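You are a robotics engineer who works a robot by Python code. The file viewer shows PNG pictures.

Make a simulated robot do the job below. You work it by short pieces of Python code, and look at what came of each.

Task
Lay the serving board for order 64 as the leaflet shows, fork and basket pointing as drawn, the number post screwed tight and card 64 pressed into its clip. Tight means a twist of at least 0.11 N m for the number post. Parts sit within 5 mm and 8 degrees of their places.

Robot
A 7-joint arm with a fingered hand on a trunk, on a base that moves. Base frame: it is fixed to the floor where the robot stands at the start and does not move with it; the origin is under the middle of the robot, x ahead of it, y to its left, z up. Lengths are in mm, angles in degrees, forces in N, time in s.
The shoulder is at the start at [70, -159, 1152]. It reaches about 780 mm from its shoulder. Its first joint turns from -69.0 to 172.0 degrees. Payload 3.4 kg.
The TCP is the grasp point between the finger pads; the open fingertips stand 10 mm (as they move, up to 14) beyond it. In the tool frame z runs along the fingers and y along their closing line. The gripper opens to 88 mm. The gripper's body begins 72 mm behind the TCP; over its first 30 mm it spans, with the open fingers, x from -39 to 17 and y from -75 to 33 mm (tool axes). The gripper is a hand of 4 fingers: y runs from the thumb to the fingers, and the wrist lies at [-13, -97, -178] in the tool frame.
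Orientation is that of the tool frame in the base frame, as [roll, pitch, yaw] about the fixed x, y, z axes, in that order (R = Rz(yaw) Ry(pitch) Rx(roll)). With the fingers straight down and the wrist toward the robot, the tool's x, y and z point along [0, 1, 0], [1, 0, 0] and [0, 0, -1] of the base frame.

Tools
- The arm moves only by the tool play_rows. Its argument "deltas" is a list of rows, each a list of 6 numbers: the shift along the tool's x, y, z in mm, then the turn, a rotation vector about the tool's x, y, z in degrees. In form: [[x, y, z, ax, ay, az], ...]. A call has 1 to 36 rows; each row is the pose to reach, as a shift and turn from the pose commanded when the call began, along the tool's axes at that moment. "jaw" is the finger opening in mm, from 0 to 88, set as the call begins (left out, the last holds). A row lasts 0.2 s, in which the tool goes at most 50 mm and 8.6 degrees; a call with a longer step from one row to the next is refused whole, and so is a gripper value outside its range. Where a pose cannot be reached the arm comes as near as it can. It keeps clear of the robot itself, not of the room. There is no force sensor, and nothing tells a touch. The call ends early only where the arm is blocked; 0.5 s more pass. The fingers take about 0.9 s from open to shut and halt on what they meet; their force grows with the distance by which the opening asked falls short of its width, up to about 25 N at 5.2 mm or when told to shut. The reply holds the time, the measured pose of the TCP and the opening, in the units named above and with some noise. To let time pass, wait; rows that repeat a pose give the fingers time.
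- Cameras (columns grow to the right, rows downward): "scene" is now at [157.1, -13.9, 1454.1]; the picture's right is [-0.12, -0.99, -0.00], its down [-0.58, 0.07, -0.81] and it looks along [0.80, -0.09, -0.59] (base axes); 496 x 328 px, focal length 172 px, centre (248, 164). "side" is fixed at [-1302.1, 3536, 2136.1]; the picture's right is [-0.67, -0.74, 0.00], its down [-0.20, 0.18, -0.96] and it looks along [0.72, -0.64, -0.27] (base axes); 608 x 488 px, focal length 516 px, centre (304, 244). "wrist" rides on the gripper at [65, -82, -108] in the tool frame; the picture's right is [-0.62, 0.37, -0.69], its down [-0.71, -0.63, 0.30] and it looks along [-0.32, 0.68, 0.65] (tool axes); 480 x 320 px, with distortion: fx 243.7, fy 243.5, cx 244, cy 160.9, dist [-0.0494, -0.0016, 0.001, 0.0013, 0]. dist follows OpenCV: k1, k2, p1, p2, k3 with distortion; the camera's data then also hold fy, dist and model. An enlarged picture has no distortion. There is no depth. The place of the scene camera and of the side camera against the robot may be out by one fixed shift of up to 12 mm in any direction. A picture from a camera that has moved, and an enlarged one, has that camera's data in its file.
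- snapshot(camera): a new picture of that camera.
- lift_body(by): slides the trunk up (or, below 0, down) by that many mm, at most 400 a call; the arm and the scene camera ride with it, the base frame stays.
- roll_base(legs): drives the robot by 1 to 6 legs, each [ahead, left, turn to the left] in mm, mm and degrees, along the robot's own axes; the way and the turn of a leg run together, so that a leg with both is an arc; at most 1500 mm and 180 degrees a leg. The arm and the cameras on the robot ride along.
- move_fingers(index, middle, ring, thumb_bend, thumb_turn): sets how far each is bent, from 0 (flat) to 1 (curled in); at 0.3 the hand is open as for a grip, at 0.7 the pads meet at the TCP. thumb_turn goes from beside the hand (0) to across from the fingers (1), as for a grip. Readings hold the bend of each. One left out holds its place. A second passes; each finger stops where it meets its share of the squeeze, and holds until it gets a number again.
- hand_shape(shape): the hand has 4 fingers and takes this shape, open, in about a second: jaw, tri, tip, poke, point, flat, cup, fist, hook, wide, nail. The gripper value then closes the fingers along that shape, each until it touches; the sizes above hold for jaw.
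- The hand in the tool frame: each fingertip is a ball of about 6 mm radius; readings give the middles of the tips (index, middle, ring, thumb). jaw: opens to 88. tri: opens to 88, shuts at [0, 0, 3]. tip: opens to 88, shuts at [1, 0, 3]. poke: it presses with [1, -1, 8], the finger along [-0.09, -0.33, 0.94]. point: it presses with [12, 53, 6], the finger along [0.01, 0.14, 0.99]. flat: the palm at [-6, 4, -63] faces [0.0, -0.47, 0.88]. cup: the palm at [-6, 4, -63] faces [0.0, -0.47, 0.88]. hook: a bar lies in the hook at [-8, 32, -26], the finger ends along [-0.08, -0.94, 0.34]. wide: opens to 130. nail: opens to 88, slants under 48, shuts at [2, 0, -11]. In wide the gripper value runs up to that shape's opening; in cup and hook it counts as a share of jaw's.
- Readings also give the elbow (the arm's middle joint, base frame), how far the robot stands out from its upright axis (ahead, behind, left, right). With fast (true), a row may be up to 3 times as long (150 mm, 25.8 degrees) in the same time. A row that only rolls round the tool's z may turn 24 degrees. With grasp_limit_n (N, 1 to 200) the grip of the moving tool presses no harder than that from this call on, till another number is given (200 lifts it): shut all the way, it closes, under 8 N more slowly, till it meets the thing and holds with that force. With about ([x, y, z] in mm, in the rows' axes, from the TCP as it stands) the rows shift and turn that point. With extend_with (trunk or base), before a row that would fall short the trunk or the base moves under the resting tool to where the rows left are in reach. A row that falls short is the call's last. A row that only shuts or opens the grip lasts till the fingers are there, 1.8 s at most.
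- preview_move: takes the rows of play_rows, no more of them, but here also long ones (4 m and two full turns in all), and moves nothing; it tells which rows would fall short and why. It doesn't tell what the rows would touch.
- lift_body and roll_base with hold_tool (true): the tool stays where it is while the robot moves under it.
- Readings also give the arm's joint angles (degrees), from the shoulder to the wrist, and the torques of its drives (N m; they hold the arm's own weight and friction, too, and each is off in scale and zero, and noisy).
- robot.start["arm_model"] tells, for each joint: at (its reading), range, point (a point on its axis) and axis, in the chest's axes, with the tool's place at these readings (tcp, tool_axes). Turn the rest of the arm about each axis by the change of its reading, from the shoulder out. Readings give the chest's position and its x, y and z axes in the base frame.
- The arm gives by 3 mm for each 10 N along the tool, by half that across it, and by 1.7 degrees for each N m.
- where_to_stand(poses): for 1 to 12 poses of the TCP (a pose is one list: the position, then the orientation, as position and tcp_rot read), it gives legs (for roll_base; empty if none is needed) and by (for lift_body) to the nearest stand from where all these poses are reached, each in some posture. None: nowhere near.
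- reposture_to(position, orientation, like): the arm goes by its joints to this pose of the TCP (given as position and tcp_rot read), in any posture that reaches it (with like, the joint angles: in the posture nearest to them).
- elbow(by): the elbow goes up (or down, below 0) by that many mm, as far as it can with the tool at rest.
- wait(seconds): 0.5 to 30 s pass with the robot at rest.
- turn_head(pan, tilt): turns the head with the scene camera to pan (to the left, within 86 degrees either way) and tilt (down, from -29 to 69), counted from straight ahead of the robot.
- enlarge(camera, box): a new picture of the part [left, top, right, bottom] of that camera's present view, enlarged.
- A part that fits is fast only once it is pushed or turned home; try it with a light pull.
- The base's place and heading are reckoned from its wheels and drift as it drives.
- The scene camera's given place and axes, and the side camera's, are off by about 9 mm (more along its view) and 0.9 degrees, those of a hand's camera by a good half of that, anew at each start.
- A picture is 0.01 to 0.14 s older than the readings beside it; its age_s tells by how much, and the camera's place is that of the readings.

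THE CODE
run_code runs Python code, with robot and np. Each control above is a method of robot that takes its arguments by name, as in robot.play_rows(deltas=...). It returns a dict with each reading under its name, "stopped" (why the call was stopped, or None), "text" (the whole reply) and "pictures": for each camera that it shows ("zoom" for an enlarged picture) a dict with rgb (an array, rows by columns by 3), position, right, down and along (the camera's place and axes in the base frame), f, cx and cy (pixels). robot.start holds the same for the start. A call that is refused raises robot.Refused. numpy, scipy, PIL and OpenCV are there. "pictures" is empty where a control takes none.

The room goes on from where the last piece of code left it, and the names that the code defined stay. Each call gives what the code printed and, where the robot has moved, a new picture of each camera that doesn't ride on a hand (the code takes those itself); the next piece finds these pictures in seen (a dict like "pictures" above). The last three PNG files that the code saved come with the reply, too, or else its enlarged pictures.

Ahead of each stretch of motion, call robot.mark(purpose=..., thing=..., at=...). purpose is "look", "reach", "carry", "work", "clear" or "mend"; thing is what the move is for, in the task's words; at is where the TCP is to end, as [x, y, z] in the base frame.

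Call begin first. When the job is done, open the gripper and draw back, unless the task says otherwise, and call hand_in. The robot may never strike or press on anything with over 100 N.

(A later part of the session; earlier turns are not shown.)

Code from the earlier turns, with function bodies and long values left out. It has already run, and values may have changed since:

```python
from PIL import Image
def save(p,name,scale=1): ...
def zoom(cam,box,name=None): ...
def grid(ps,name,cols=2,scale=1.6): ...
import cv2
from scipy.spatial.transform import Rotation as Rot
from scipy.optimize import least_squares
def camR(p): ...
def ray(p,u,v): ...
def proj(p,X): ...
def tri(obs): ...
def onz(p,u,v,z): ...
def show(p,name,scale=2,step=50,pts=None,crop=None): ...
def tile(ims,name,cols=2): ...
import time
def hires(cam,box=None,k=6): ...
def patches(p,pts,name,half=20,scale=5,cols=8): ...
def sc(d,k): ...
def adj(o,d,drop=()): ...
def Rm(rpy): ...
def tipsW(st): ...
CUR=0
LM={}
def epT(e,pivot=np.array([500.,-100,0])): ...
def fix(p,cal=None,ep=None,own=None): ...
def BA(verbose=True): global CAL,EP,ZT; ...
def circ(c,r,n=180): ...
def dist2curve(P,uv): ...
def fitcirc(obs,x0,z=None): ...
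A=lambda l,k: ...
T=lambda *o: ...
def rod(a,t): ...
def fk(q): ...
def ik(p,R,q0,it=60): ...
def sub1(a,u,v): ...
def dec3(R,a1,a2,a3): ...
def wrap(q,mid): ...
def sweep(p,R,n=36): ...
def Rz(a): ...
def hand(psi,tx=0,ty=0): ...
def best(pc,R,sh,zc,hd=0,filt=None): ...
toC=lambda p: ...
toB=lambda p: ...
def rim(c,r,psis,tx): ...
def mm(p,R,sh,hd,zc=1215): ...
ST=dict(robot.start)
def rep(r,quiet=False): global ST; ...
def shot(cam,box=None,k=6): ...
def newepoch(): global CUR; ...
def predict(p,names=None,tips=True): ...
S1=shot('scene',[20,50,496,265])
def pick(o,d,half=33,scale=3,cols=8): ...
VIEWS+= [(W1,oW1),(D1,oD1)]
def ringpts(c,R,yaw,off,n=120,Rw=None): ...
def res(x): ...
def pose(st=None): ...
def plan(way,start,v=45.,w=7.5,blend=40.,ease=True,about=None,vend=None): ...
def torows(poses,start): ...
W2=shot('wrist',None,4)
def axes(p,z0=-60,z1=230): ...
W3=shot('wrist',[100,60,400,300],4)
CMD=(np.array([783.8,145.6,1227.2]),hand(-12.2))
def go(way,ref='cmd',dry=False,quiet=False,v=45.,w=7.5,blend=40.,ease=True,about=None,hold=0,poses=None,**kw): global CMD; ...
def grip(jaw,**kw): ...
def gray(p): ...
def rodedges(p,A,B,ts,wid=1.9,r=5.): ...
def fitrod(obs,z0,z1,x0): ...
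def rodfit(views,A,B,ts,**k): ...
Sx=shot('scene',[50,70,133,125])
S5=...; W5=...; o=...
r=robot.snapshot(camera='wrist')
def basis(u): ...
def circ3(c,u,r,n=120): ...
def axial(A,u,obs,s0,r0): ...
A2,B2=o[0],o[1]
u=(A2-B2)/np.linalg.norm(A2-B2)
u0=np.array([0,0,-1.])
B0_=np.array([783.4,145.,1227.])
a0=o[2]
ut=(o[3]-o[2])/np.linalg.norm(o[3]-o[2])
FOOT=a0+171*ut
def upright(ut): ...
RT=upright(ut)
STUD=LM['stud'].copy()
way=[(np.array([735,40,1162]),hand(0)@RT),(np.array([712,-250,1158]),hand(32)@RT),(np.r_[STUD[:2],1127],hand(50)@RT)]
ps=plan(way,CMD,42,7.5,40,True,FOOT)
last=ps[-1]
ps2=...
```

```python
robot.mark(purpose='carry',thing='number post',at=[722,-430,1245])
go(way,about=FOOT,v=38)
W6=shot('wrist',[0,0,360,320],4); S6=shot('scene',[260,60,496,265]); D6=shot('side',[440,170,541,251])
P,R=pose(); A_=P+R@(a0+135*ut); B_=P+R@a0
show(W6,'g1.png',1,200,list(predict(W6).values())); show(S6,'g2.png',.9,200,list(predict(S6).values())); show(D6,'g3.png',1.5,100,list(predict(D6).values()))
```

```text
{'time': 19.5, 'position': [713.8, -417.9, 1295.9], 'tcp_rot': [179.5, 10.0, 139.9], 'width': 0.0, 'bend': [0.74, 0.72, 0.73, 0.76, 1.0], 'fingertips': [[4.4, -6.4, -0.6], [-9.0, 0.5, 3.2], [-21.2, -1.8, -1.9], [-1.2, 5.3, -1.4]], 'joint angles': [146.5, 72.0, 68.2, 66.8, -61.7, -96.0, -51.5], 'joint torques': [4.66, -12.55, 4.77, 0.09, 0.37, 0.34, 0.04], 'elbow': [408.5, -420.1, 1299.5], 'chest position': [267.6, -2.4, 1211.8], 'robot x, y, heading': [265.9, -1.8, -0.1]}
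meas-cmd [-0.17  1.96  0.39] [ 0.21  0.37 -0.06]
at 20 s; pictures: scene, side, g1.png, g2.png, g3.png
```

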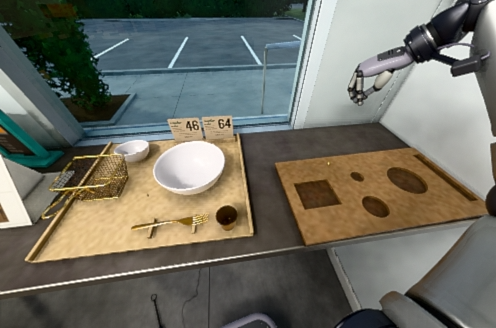

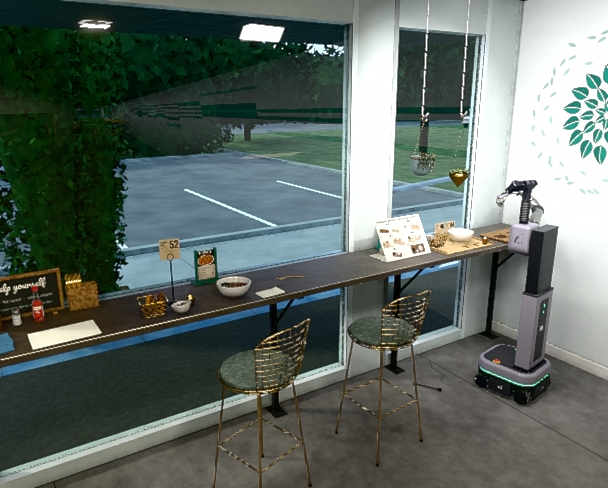

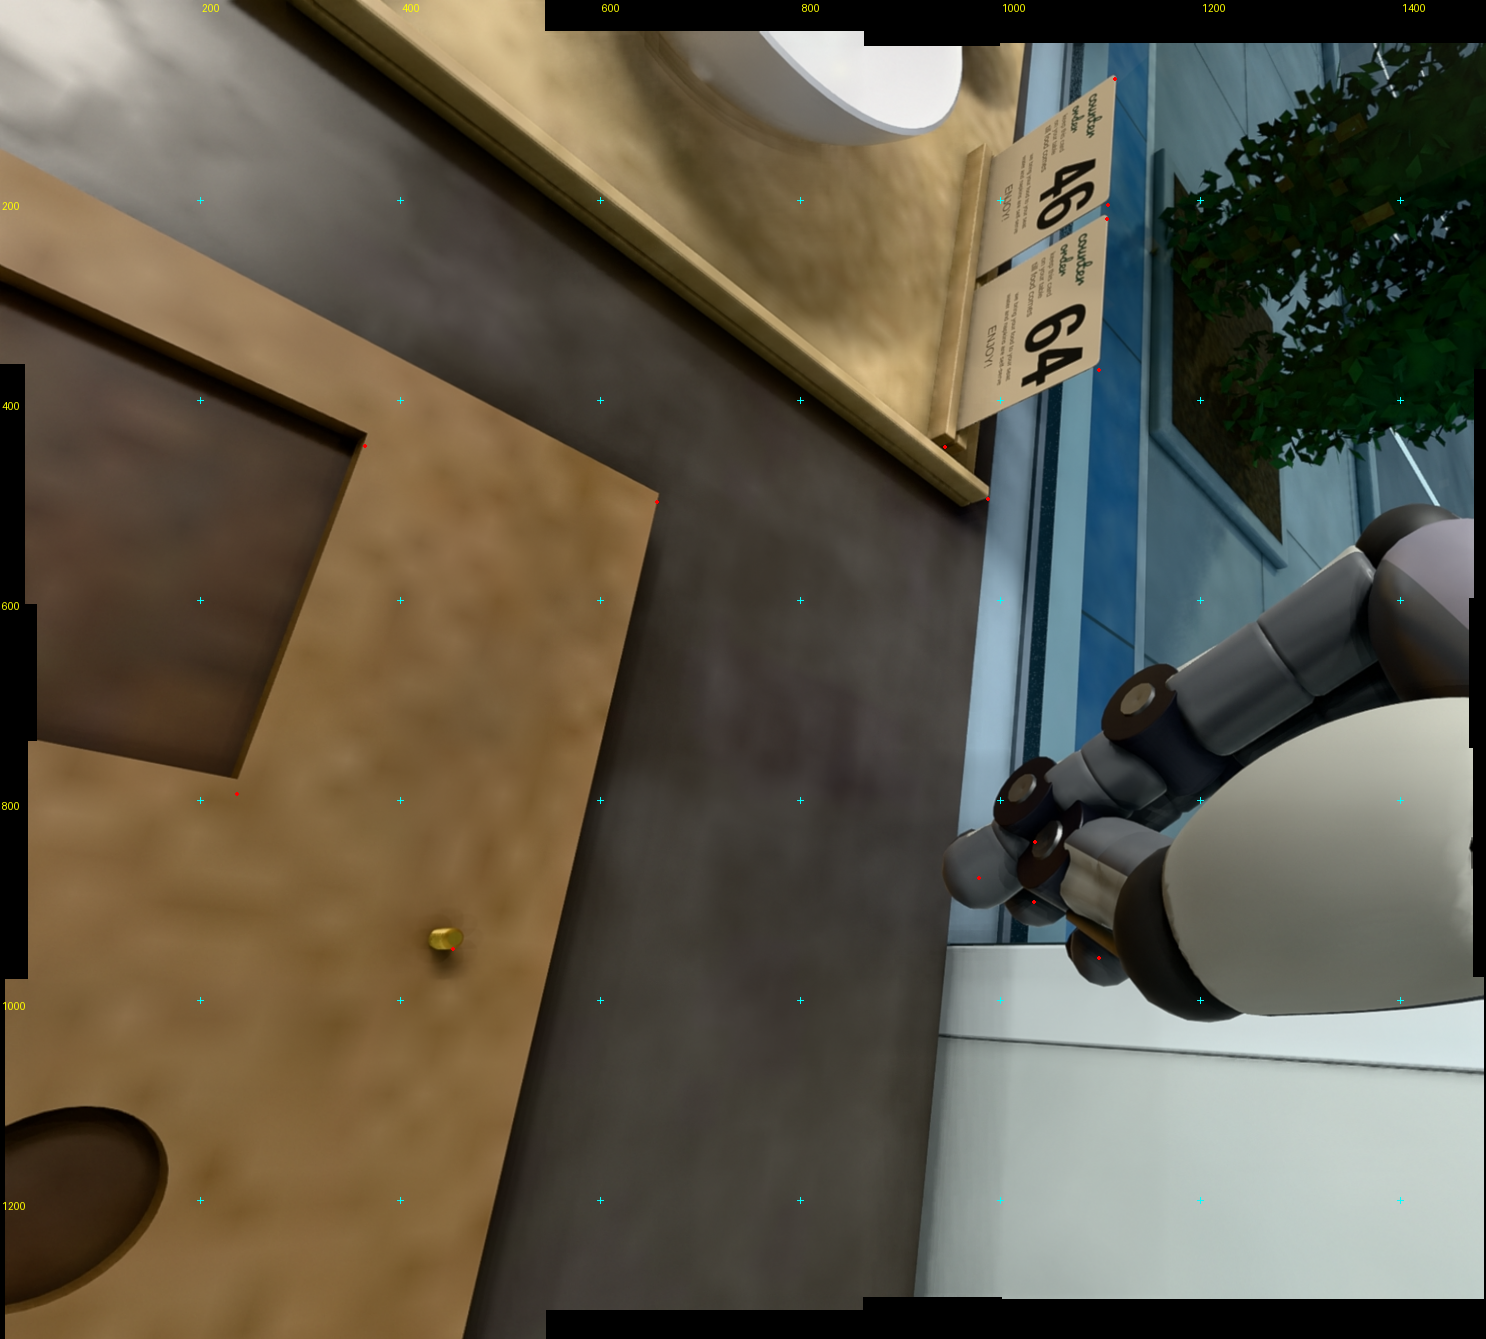

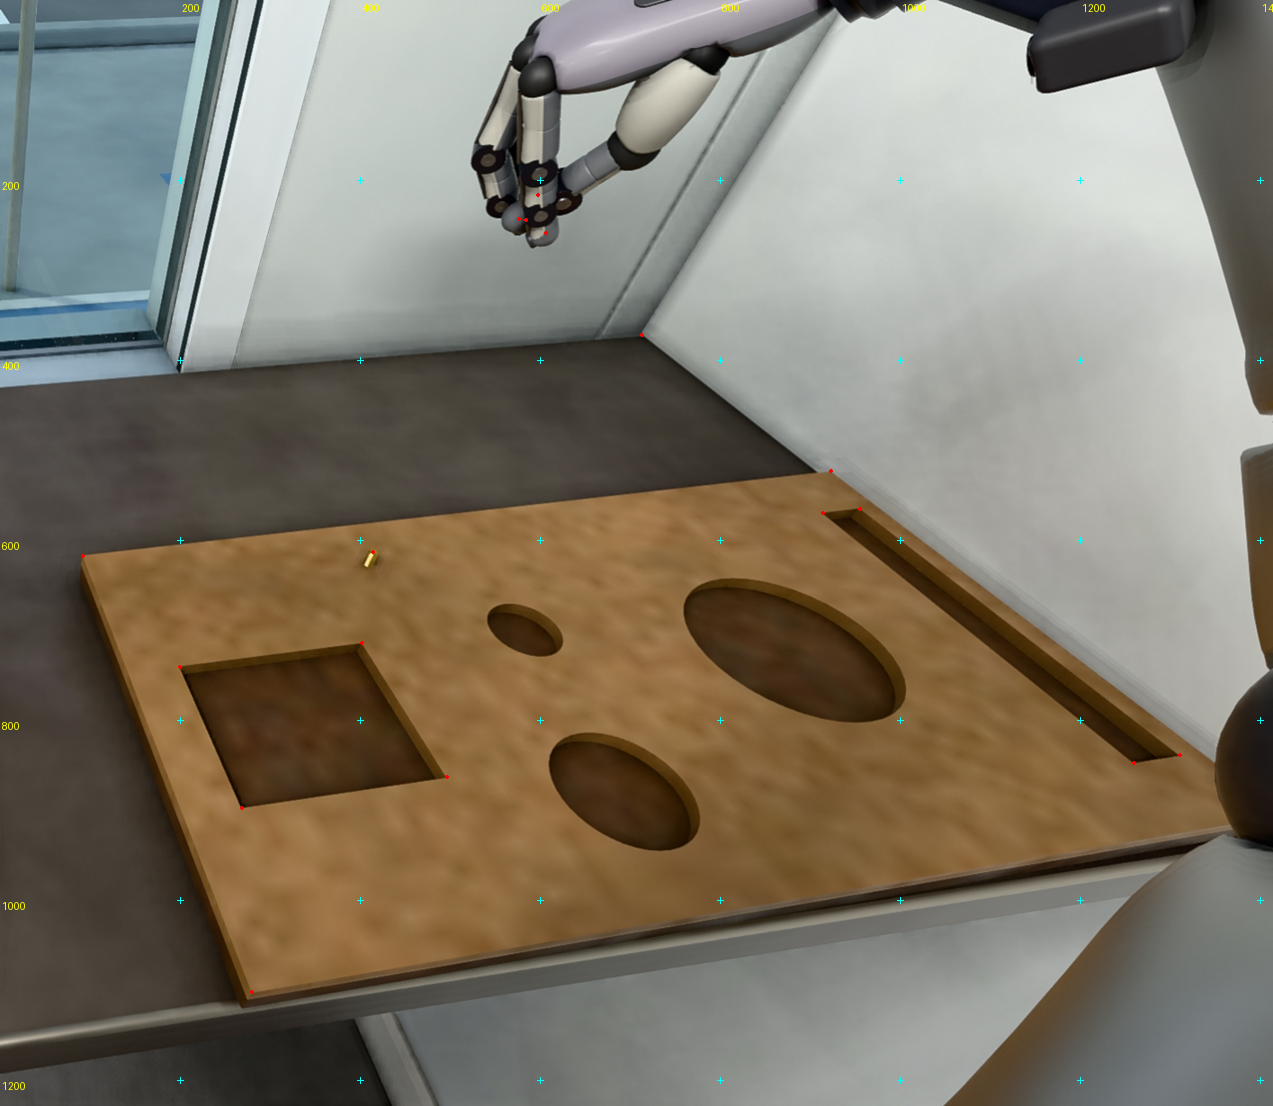

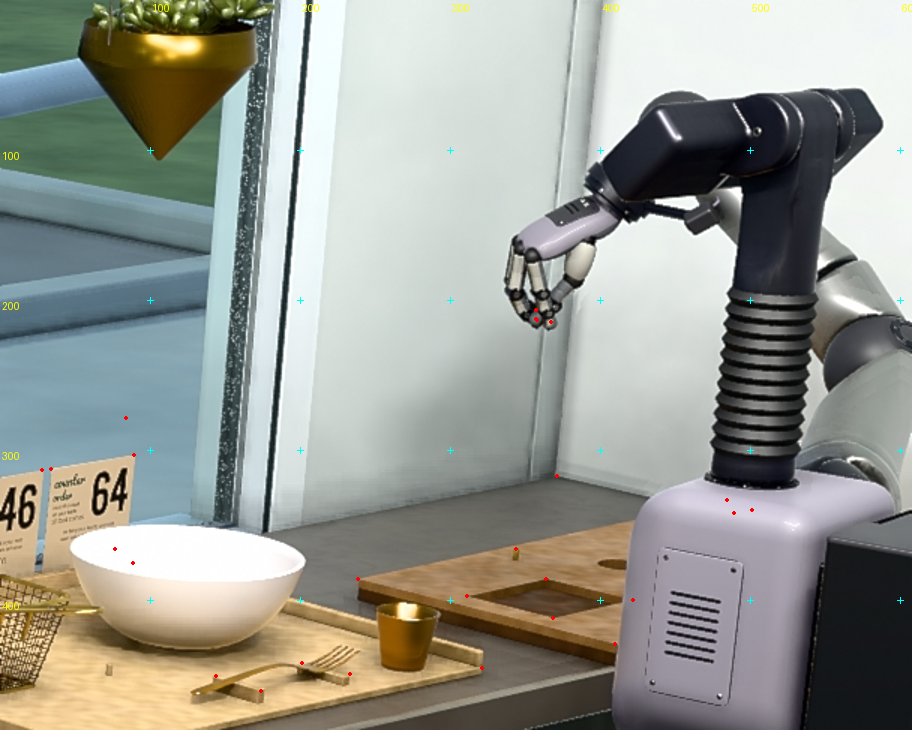

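```python
S7=shot('scene',[20,110,270,265]); F1=shot('scene',[110,273,193,328]); F2=shot('side',[380,340,481,421])
tile([show(F1,None,1.6,50),show(F2,None,1.3,50)],'g1.png')
# compare the tray with the picture before the mishap
q1,q7=fix(S1),fix(S7); H,W=S7['rgb'].shape[:2]; uu,vv=np.meshgrid(np.arange(W),np.arange(H))
d=np.stack([(uu-q7['cx'])/q7['f'],(vv-q7['cy'])/q7['f'],np.ones_like(uu)],-1)@camR(q7).T; X=q7['position']+d*((1080-q7['position'][2])/d[...,2:3])
uv=proj(q1,X.reshape(-1,3)).reshape(H,W,2).astype(np.float32); old=cv2.remap(S1['rgb'],uv[...,0],uv[...,1],cv2.INTER_LINEAR)
g7=S7['rgb'].mean(2); go_=old.mean(2); Image.fromarray(np.stack([go_,g7,g7],-1).astype(np.uint8)).save('g2.png')
```

```text
at 20 s; pictures: g1.png, g2.png
```

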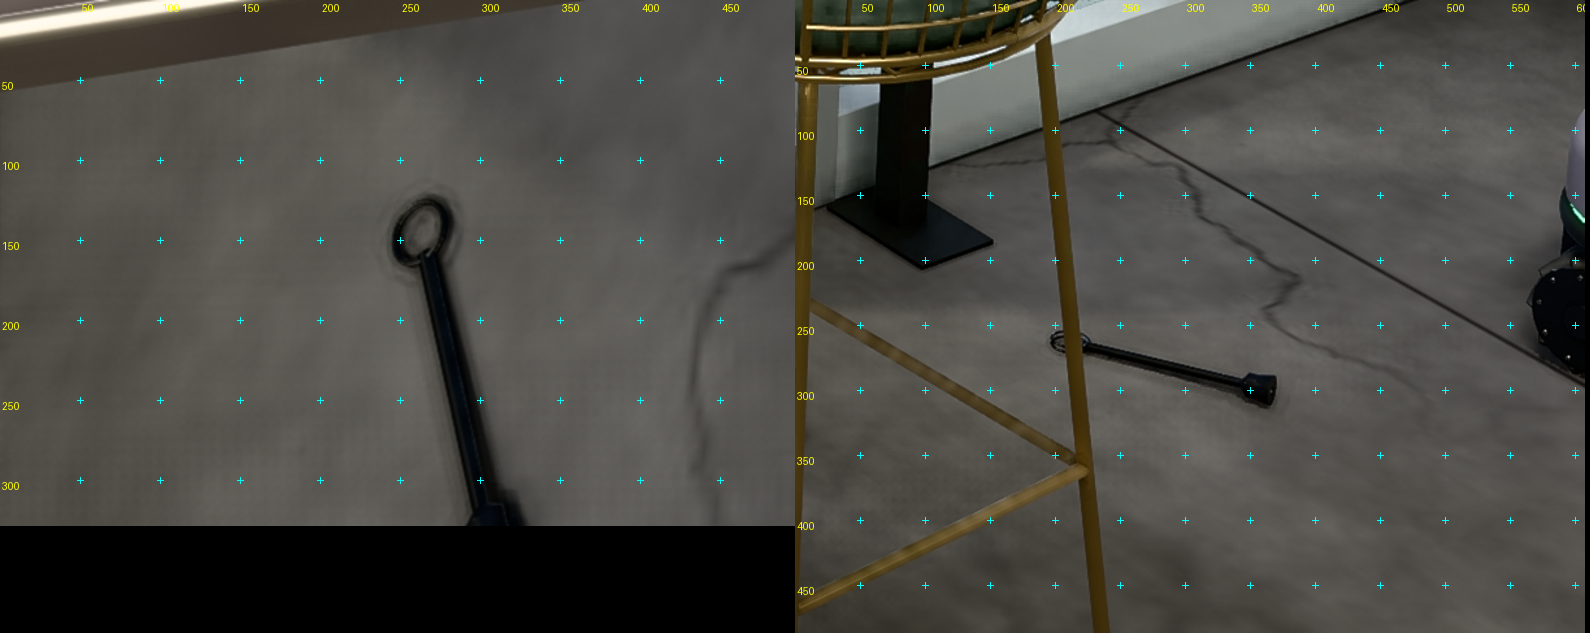

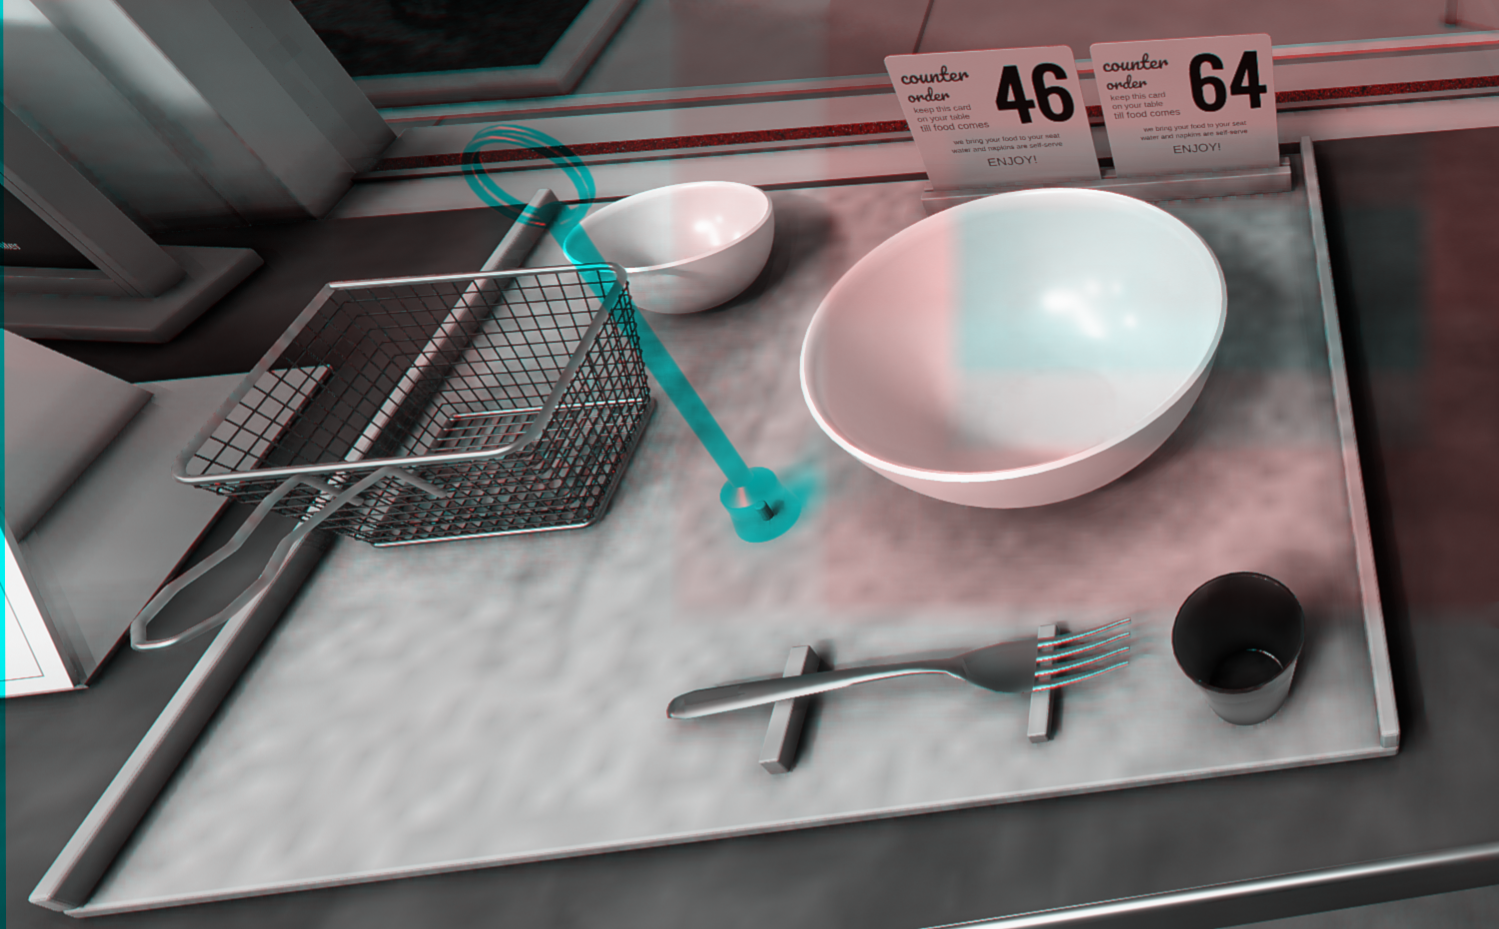

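```python
f1,f2=fix(F1),fix(F2)
rg=tri([(f1,263,145),(f2,(1070-795)/1.3,342/1.3)]); print('ring',rg, onz(f1,263,145,4),onz(f2,(1070-795)/1.3,342/1.3,4))
print('cone',onz(f1,304,318,13),onz(f2,(1247-795)/1.3,386/1.3,13),'foot',onz(f2,(1272-795)/1.3,390/1.3,14))
print('leg plate',[onz(f2,(u-795)/1.3,v/1.3,5) for u,v in((827,208),(921,268),(993,242))])
sd=dict(seen['side']); sd['cam']='side'; sd['ep']=CUR; sd=fix(sd)
print('stool feet',[onz(sd,u,v,0) for u,v in((378,465),(421,440),(336,432),(380,410))])
# add the last wrist and scene pictures over the board to the calibration
oW6=predict(W6,['bBL','rBL','rBR','stud','c46TL','c46TR','c64TL','c64TR','railB','hR'],False); oS6=predict(S6,['bFL','bBL','bBR','rBL','rBR','rFR','rFL','sBL','sBR','sFR','sFL','stud','wallB','index'])
patches(W6,oW6,'g1.png',33,3); patches(S6,oS6,'g2.png',20,5)
```

```text
ring (array([790.1, 511.2,   2.2]), [0.6, 0.6]) [789.1 510.2   4. ] [789.  513.7   4. ]
cone [620.8 458.3  13. ] [615.3 465.9  13. ] foot [594.  455.6  14. ]
leg plate [array([1123.7,  484.8,    5. ]), array([978.5, 510.1,   5. ]), array([961. , 412.8,   5. ])]
stool feet [array([ 384.4, 1436.5,    0. ]), array([ 351.4, 1046. ,    0. ]), array([ 783.5, 1394.7,    0. ]), array([749.9, 982.3,   0. ])]
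at 20 s; pictures: g1.png, g2.png
```

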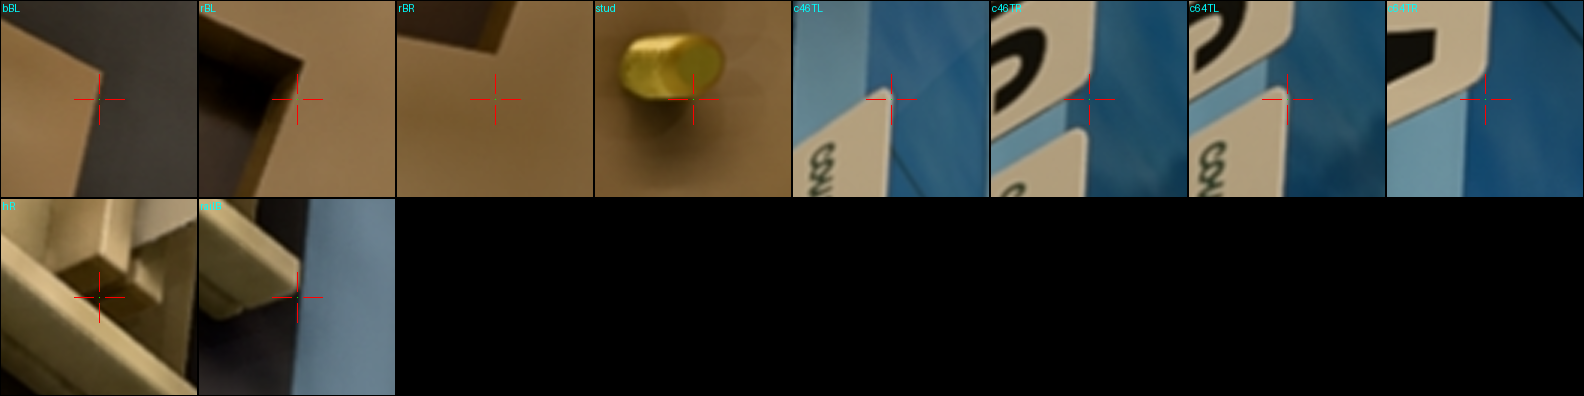

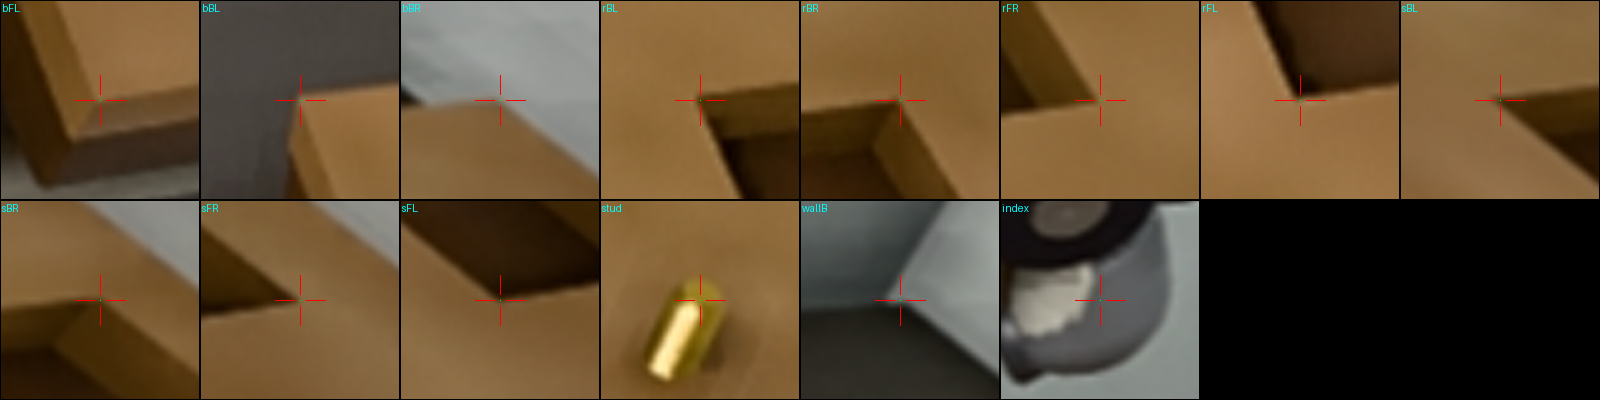

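```python
oW6=pick(oW6,dict(bBL=(103,72),rBL=(304,62),rBR=(497,54),stud=(700,61),c46TL=(892,85),c46TR=(1091,80),c64TL=(1289,83),c64TR=(1487,77),hR=(100,254),railB=(299,289)))
oS6=pick(oS6,dict(bFL=(97,101),bBL=(299,95),bBR=(501,97),rBL=(695,96),rBR=(902,100),rFR=(1101,102),rFL=(1297,100),sBL=(1496,100),sBR=(103,297),sFR=(301,302),sFL=(499,301),stud=(703,296),wallB=(889,303),index=(1105,303)),20,5)
oW2=predict(W2,['c46TL','rest2B','c64TL'],False)
VIEWS+=[(W6,oW6),(S6,oS6)]; BA()
patches(W2,oW2,'g1.png',33,3)
PF=np.array([594,456.]); PR=np.array([789.5,511.5]); dirp=(PR-PF)/np.linalg.norm(PR-PF); ang=np.degrees(np.arctan2(dirp[1],dirp[0])); G=PF+dirp*85; print(ang,G)
Rg=hand(ang-90); print(Rg[:,0])
def bestB(p,R,base,zc):
    Rb=Rz(base[2]); pl=Rb.T@(np.array(p,float)-[base[0],base[1],zc]); s=sweep(pl,Rb.T@R); 
    return max(s,key=lambda o:o[0]) if s else None
for base in [(150,480,0),(150,550,0),(100,400,0),(200,300,0),(180,450,10),(200,600,-20),(200,500,-10)]:
    print(base,[(lambda o:None if o is None else (int(o[0]),o[1].round().astype(int).tolist()))(bestB(np.r_[G,10],Rg,base,zc)) for zc in (385,450)])
```

```text
cost 45.8 ZT 1070.7 +- 0.8
{'scene': array([ 0.7 , -0.71,  9.9 ,  0.84,  0.05, -0.29,  2.04, -5.91, -7.59]), 'side': array([ 7.42, -4.72, 16.93, -0.09, -0.19,  0.26]), 'wrist': array([-2.33, -0.89,  5.34, -0.21,  0.17,  0.07])}
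wrist sd [0.58 0.55 0.87 0.09 0.1  0.11]
EP {1: array([0., 0., 0.]), 0: array([-0.82, -1.68, -0.06])}
scene rms 1.1 {'index': 3.3, 'middle': 2.1, 'thumb': 2.5}
side rms 1.1 {'rBL': 2.5, 'sFL': 2.2}
wrist rms 2.0 {'index': 5.0, 'middle': 6.4, 'ringf': 2.8, 'hR': 2.1}
scene rms 0.9 {'thumb': 3.2}
wrist rms 2.7 {'index': 2.8, 'middle': 4.8, 'ringf': 7.0}
side rms 0.4 {}
wrist rms 0.3 {}
scene rms 0.7 {}
bFL [ 518.3 -219.  1070.7] +- [0.9 0.8 0.8]
bBL [ 783.9 -260.2 1070.7] +- [0.7 0.6 0.8]
bBR [ 699.9 -790.5 1070.7] +- [1.4 2.1 0.8]
bFR [ 434.8 -749.9 1070.7] +- [1.4 2.5 0.8]
rBL [ 685.8 -275.1 1070.7] +- [0.7 0.6 0.8]
rBR [ 668.8 -383.7 1070.7] +- [0.8 0.7 0.8]
rFR [ 580.1 -370.1 1070.7] +- [0.9 0.9 0.8]
rFL [ 597.1 -261.5 1070.7] +- [0.8 0.7 0.8]
sBL [ 669.9 -743.9 1070.7] +- [1.3 1.9 0.8]
sBR [ 665.5 -771.4 1070.7] +- [1.3 2.  0.8]
sFR [ 473.3 -742.4 1070.7] +- [1.2 2.1 0.8]
sFL [ 477.7 -714.2 1070.7] +- [1.2 2.  0.8]
stud [ 722.4 -426.9 1081. ] +- [0.8 0.7 1. ]
c46TL [1001.4   57.6 1172.1] +- [1.1 1.  1. ]
c46TR [ 981.1  -45.4 1172.3] +- [1.  0.8 0.9]
c64TL [ 979.4  -55.9 1172. ] +- [1.  0.8 0.9]
c64TR [ 959.2 -158.9 1172.2] +- [1.  0.7 0.9]
wallB [ 901.8 -848.1 1049.6] +- [2.9 4.1 2.1]
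trayFR [ 580.7 -109.9 1057.3] +- [1.  0.8 1.3]
ring [ 784.5  143.8 1281.5] +- [1.6 1.1 0.9]
hR [ 952.4 -165.1 1073.7] +- [1.1 0.7 1.2]
railB [ 991.7 -188.9 1071.6] +- [1.2 0.8 1.2]
rest2B [ 676.1   17.  1066.9] +- [1.  0.8 1.2]
rest2F [ 626.2   25.6 1068.8] +- [2.7 1.1 4.5]
rest1F [ 648.   127.5 1069.3] +- [2.8 2.  4.3]
rest1B [ 696.1  118.1 1070.6] +- [3.6 2.  4.8]
15.848579873580558 [675.8 479.2]
[1.  0.3 0. ]
(150, 480, 0) [(22, [79, -1, 65, 60, 68, 91, -38]), (18, [56, -4, 94, 44, 32, 94, -50])]
(150, 550, 0) [(29, [86, 10, 57, 73, 72, 85, -35]), (29, [74, 7, 59, 60, 65, 81, -38])]
(100, 400, 0) [None, None]
(200, 300, 0) [None, None]
(180, 450, 10) [(26, [87, 8, 55, 75, 80, 88, -24]), (27, [76, 4, 56, 63, 73, 85, -26])]
(200, 600, -20) [(22, [79, 0, 66, 75, 58, 91, -41]), (22, [58, -1, 82, 62, 34, 92, -51])]
(200, 500, -10) [(17, [78, -5, 65, 70, 65, 94, -33]), (16, [58, -6, 81, 57, 40, 96, -43])]
at 20 s; pictures: g1.png
```

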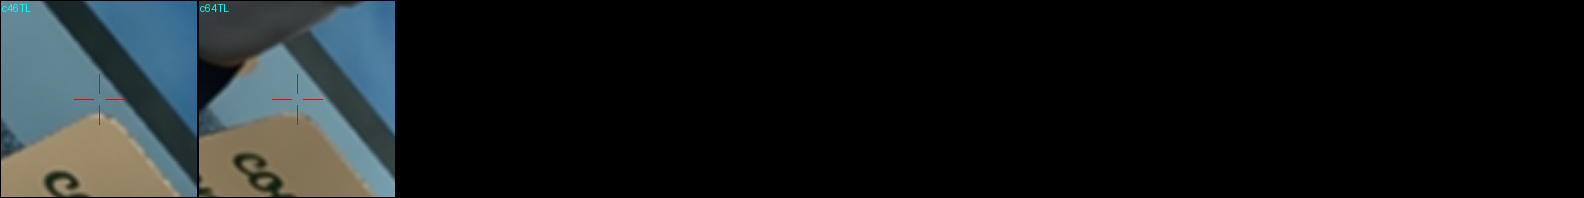

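```python
way=[(np.array([660,-300,1295.]),hand(-5)),(np.array([600,-190,1270.]),hand(-74))]
go(way,dry=True,w=8)
q=np.array(ST['joint angles']); ch=np.array(ST['chest position'])
for p,R in plan(way,CMD,w=8): q,e=ik(p-ch,R,q)
print(q,e,fk(q)[2][[3,5]]+ch)
```

```text
17 rows; every row is in reach
fingertips at the last pose, as now bent (base frame): [[601.0, -182.0, 1271.0], [591.0, -192.0, 1268.0], [578.0, -193.0, 1273.0], [600.0, -194.0, 1273.0]]
[ 168.7   45.    53.7  121.3  -63.8 -115.   125.9] 0.22233041510758636 [[ 395.8 -341.3 1419.1]
 [ 561.1 -100.4 1447.8]]
at 20 s; pictures: scene, side
```

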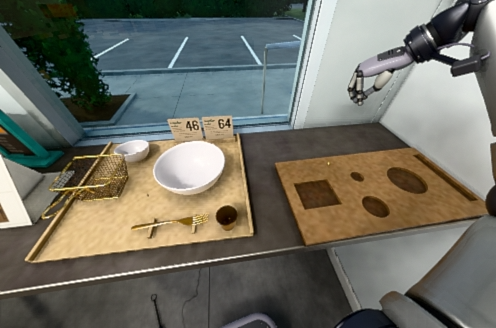

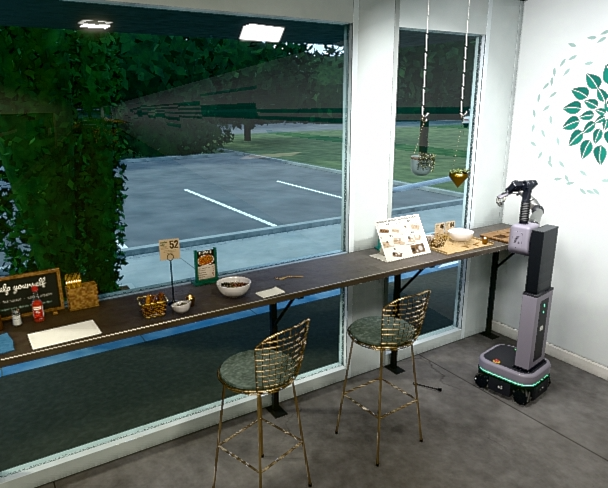

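```python
robot.mark(purpose='mend',thing='number post (fallen to the floor)',at=[685,482,12])
rep(robot.hand_shape(shape='tri'),True)
way=[(np.array([665,-300,1250.]),hand(-10)),(np.array([600,-190,1190.]),hand(-74))]
go(way,w=8,jaw=40)
def rebase(r0,r1):
    # carry the commanded pose along with a move of the base or the trunk
    global CMD
    P0,R0_=pose(r0);P1,R1=pose(r1); dR=R1@R0_.T; CMD=(P1+dR@(CMD[0]-P0),dR@CMD[1])
def roll(legs,**k):
    s=dict(ST); r=rep(robot.roll_base(legs=legs,**k)); 
    if not k.get('hold_tool'): rebase(s,ST)
    newepoch(); return r
def lift(by,**k):
    s=dict(ST); r=rep(robot.lift_body(by=by,**k))
    if not k.get('hold_tool'): rebase(s,ST)
    return r
r=roll([[-125,545,0]])
```

```text
{'time': 24.9, 'position': [599.4, -189.2, 1190.0], 'tcp_rot': [-180.0, -0.2, 16.0], 'width': 39.6, 'bend': [0.52, 0.52, 0.95, 0.52, 1.0], 'fingertips': [[6.9, 25.3, 3.4], [-7.2, 26.1, 2.6], [-20.9, -6.7, -45.6], [-0.1, -26.7, 1.7]], 'joint angles': [152.5, 51.8, 61.2, 133.3, -71.2, -114.0, 139.4], 'joint torques': [4.93, -5.17, 4.15, -2.65, -0.23, -0.14, 0.05], 'elbow': [440.3, -366.3, 1377.0], 'chest position': [267.7, -2.1, 1211.5], 'robot x, y, heading': [265.9, -1.8, -0.1]}
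meas-cmd [-0.6  0.8  0. ] [ 0.06 -0.19 -0.  ]
{'time': 27.9, 'position': [474.4, 346.9, 1191.4], 'tcp_rot': [179.8, -0.1, 16.5], 'width': 39.6, 'bend': [0.52, 0.52, 0.95, 0.52, 1.0], 'fingertips': [[6.9, 25.3, 3.4], [-7.2, 26.1, 2.6], [-20.9, -6.7, -45.6], [-0.1, -26.7, 1.7]], 'joint angles': [152.7, 51.9, 61.2, 133.4, -71.2, -114.1, 139.3], 'joint torques': [4.51, -4.58, 4.01, -2.49, -0.31, -0.21, -0.01], 'elbow': [314.4, 168.3, 1374.4], 'chest position': [142.5, 532.1, 1211.5], 'robot x, y, heading': [144.0, 529.9, 0.5]}
at 28 s; pictures: scene, side
```

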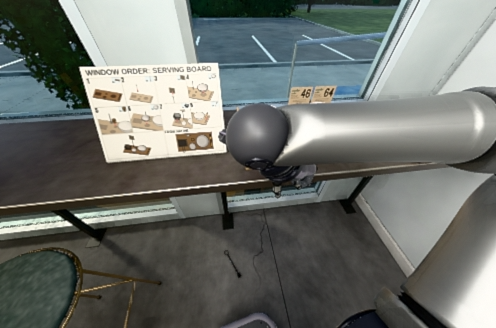

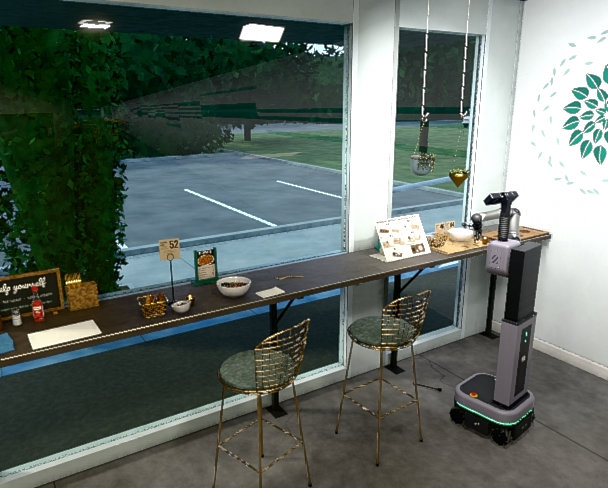

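```python
LF=shot('scene',[78,60,230,168]); show(LF,'g1.png',1.7,0)
lift(-400); lift(-390)
F3=shot('scene',[120,100,330,300],4); show(F3,'g2.png',1,100)
```

```text
{'time': 33.3, 'position': [477.1, 344.0, 792.1], 'tcp_rot': [-179.9, -0.1, 16.6], 'width': 39.6, 'bend': [0.52, 0.52, 0.95, 0.52, 1.0], 'fingertips': [[6.9, 25.3, 3.4], [-7.2, 26.1, 2.6], [-20.9, -6.7, -45.6], [-0.1, -26.7, 1.7]], 'joint angles': [152.9, 51.8, 61.0, 133.2, -71.2, -114.0, 139.2], 'joint torques': [4.69, -5.17, 3.91, -2.48, -0.38, -0.17, -0.03], 'elbow': [315.1, 169.8, 979.4], 'chest position': [143.1, 528.9, 812.9], 'robot x, y, heading': [143.3, 531.2, 0.2]}
{'time': 38.7, 'position': [475.3, 345.4, 401.0], 'tcp_rot': [-179.9, -0.1, 16.6], 'width': 39.6, 'bend': [0.52, 0.52, 0.95, 0.52, 1.0], 'fingertips': [[6.9, 25.3, 3.4], [-7.2, 26.1, 2.6], [-20.9, -6.7, -45.6], [-0.1, -26.7, 1.7]], 'joint angles': [152.4, 52.0, 61.1, 133.7, -71.5, -113.8, 139.7], 'joint torques': [4.21, -4.09, 3.84, -2.18, -0.41, -0.15, 0.0], 'elbow': [318.8, 169.7, 590.2], 'chest position': [143.7, 529.8, 424.5], 'robot x, y, heading': [143.3, 531.2, 0.2]}
at 39 s; pictures: scene, side, g1.png, g2.png
```

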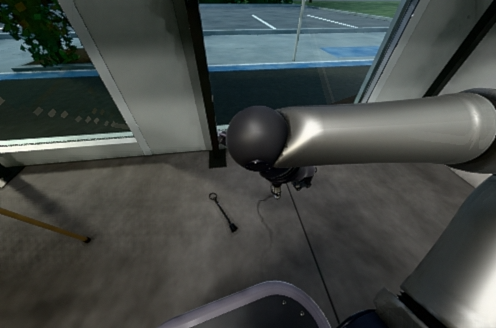

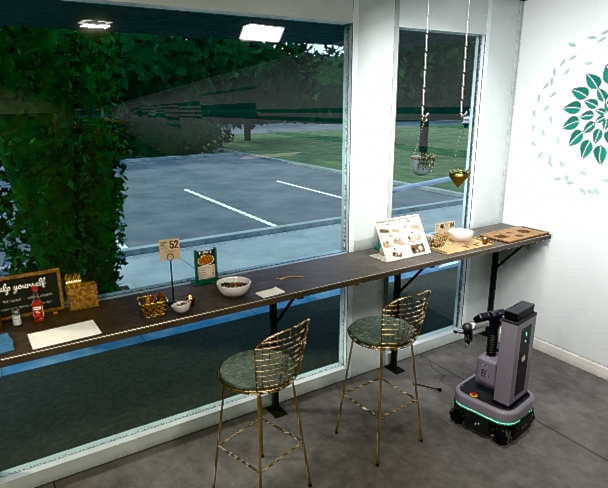

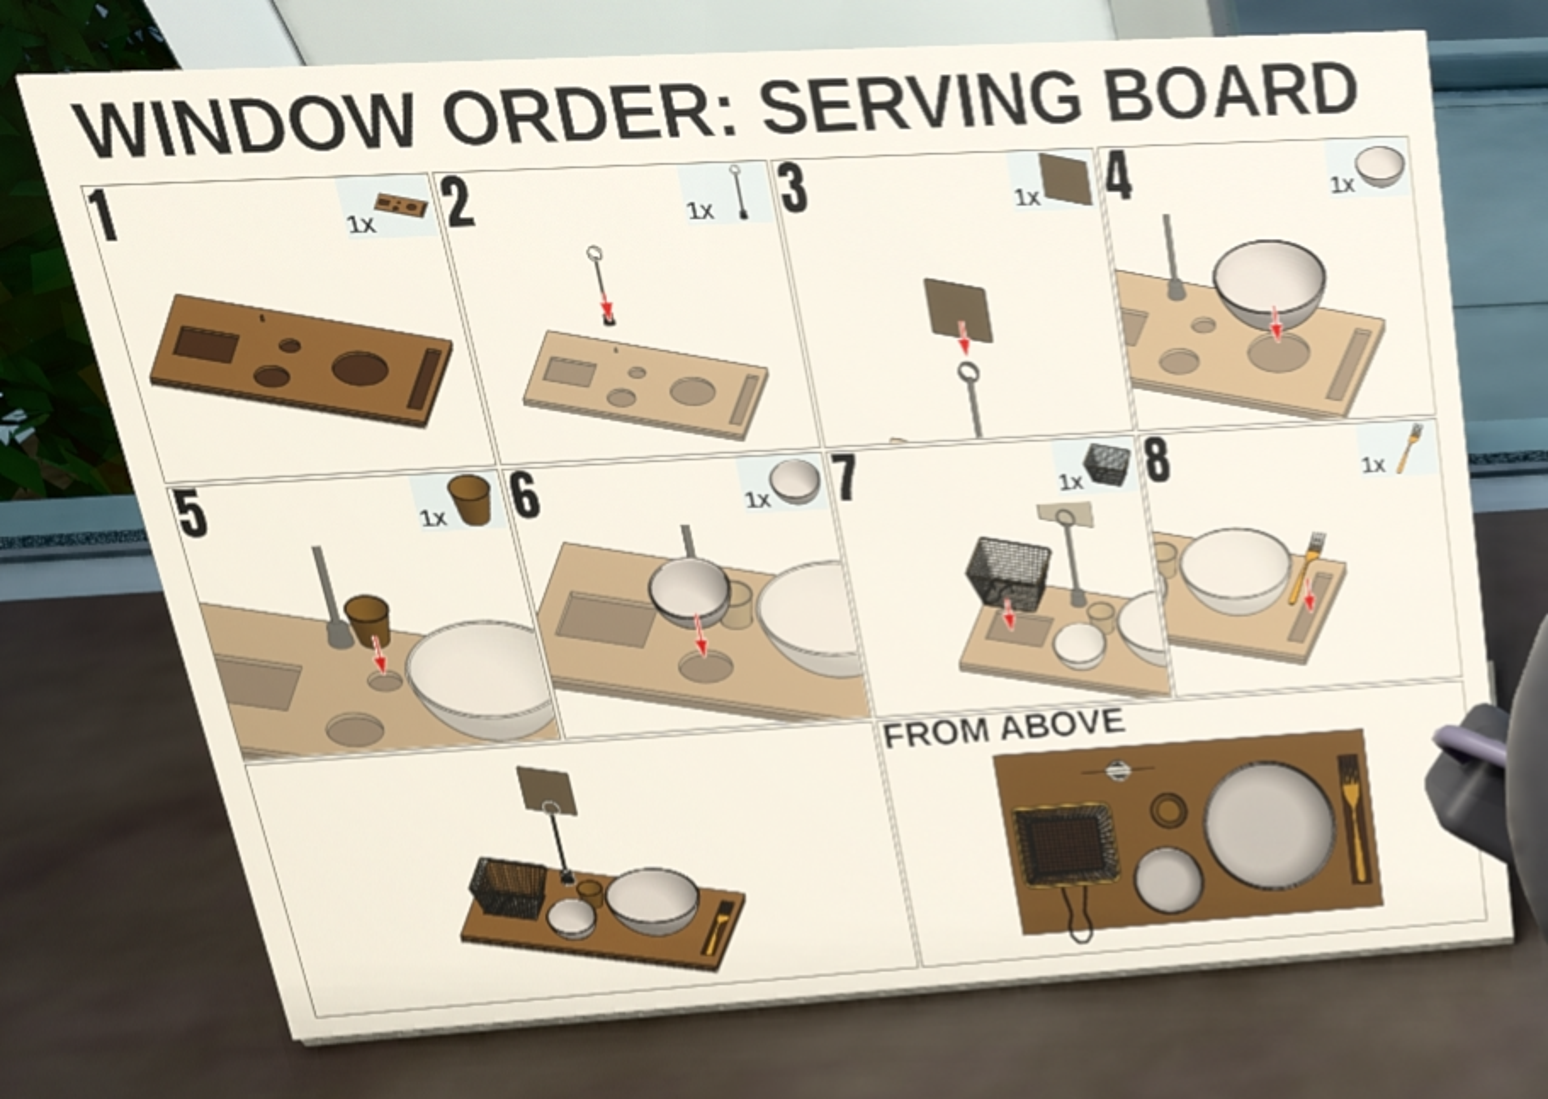

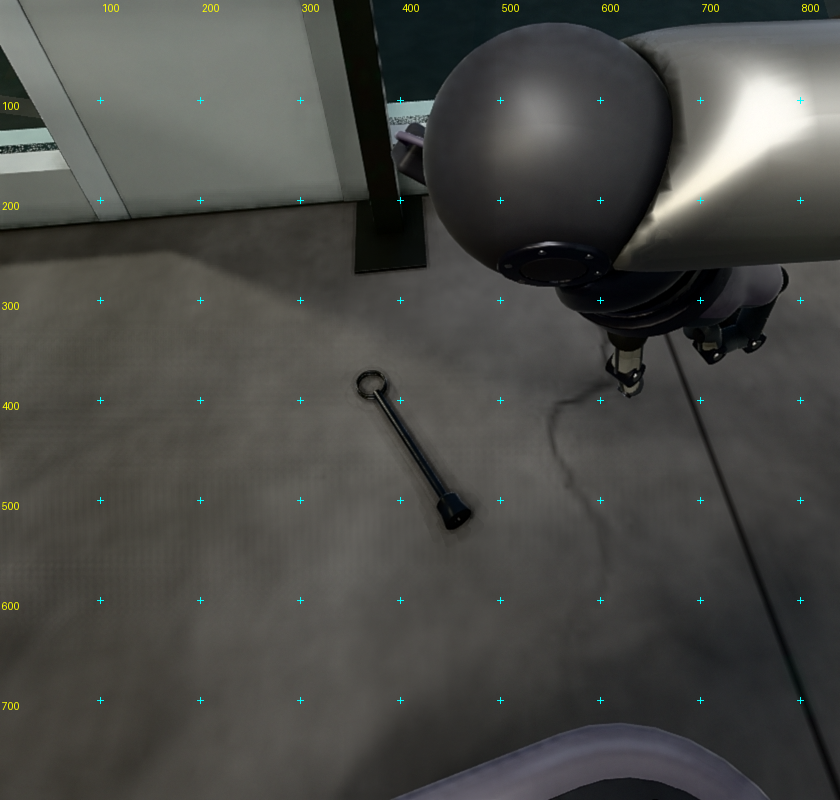

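```python
f3=fix(F3); PR=onz(f3,371,384,4); PF=onz(f3,458,518,14.4); print(PR,PF,np.linalg.norm(PR-PF))
dirp=(PR-PF)/np.linalg.norm(PR-PF); ang=np.degrees(np.arctan2(dirp[1],dirp[0])); G=PF+dirp*95; print(ang,G)
Rg=hand(ang-90)
way=[(np.array([600,430,250.]),Rg),(np.r_[G[:2],120],Rg),(np.r_[G[:2],60],Rg)]
go(way,dry=True); go(way+[(np.r_[G[:2],10],Rg)],dry=True)
```

```text
[792.7 507.3   4. ] [598.  449.8  14.4] 203.28066201212812
16.472357162257058 [689.  476.7   9.5]
11 rows; every row is in reach
fingertips at the last pose, as now bent (base frame): [[704.0, 452.0, 57.0], [691.0, 448.0, 57.0], [668.0, 475.0, 106.0], [683.0, 501.0, 58.0]]
13 rows; every row is in reach
fingertips at the last pose, as now bent (base frame): [[704.0, 452.0, 7.0], [691.0, 448.0, 7.0], [668.0, 475.0, 56.0], [683.0, 501.0, 8.0]]
at 39 s; pictures: scene, side
```

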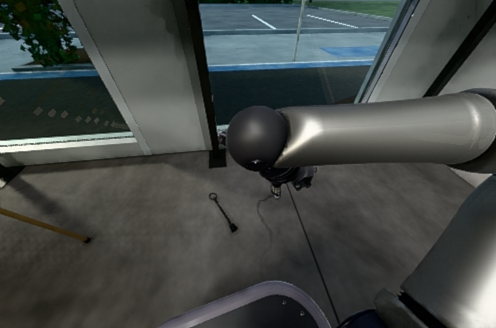

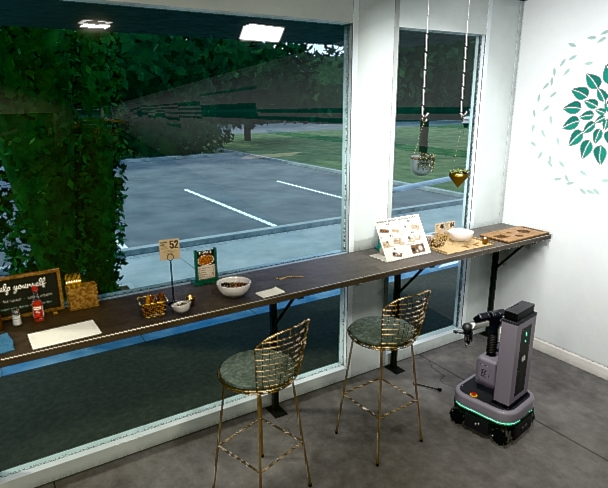

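```python
way[-1]=(np.r_[G[:2],45],Rg)
go(way,jaw=30)
W8=shot('wrist',[60,0,400,320],4); F4=shot('scene',[180,170,263,250]); F5=shot('side',[380,340,481,421])
L=np.array([PF+dirp*s for s in np.arange(0,204,10)])
show(W8,'g1.png',.9,200,np.vstack([proj(fix(W8),L),axes(W8)])); tile([show(F4,None,1.4,50,np.vstack([proj(fix(F4),L),axes(F4)])),show(F5,None,1.3,50,np.vstack([proj(fix(F5),L),axes(F5)]))],'g2.png')
```

```text
{'time': 42.3, 'position': [688.3, 475.3, 44.6], 'tcp_rot': [-179.9, 0.0, 16.6], 'width': 27.1, 'bend': [0.55, 0.56, 0.95, 0.58, 1.0], 'fingertips': [[7.1, 21.0, 4.1], [-7.1, 20.9, 3.7], [-20.9, -6.7, -45.6], [0.7, -21.0, 2.3]], 'joint angles': [91.9, -1.4, 40.5, 63.7, -90.7, -74.5, 141.6], 'joint torques': [10.67, 0.81, 3.14, -1.55, -0.32, -0.16, 0.04], 'elbow': [493.0, 396.6, 407.0], 'chest position': [143.1, 530.2, 419.0], 'robot x, y, heading': [143.3, 531.2, 0.2]}
meas-cmd [-0.72 -1.38 -0.4 ] [0.1  0.03 0.13]
at 42 s; pictures: scene, side, g1.png, g2.png
```

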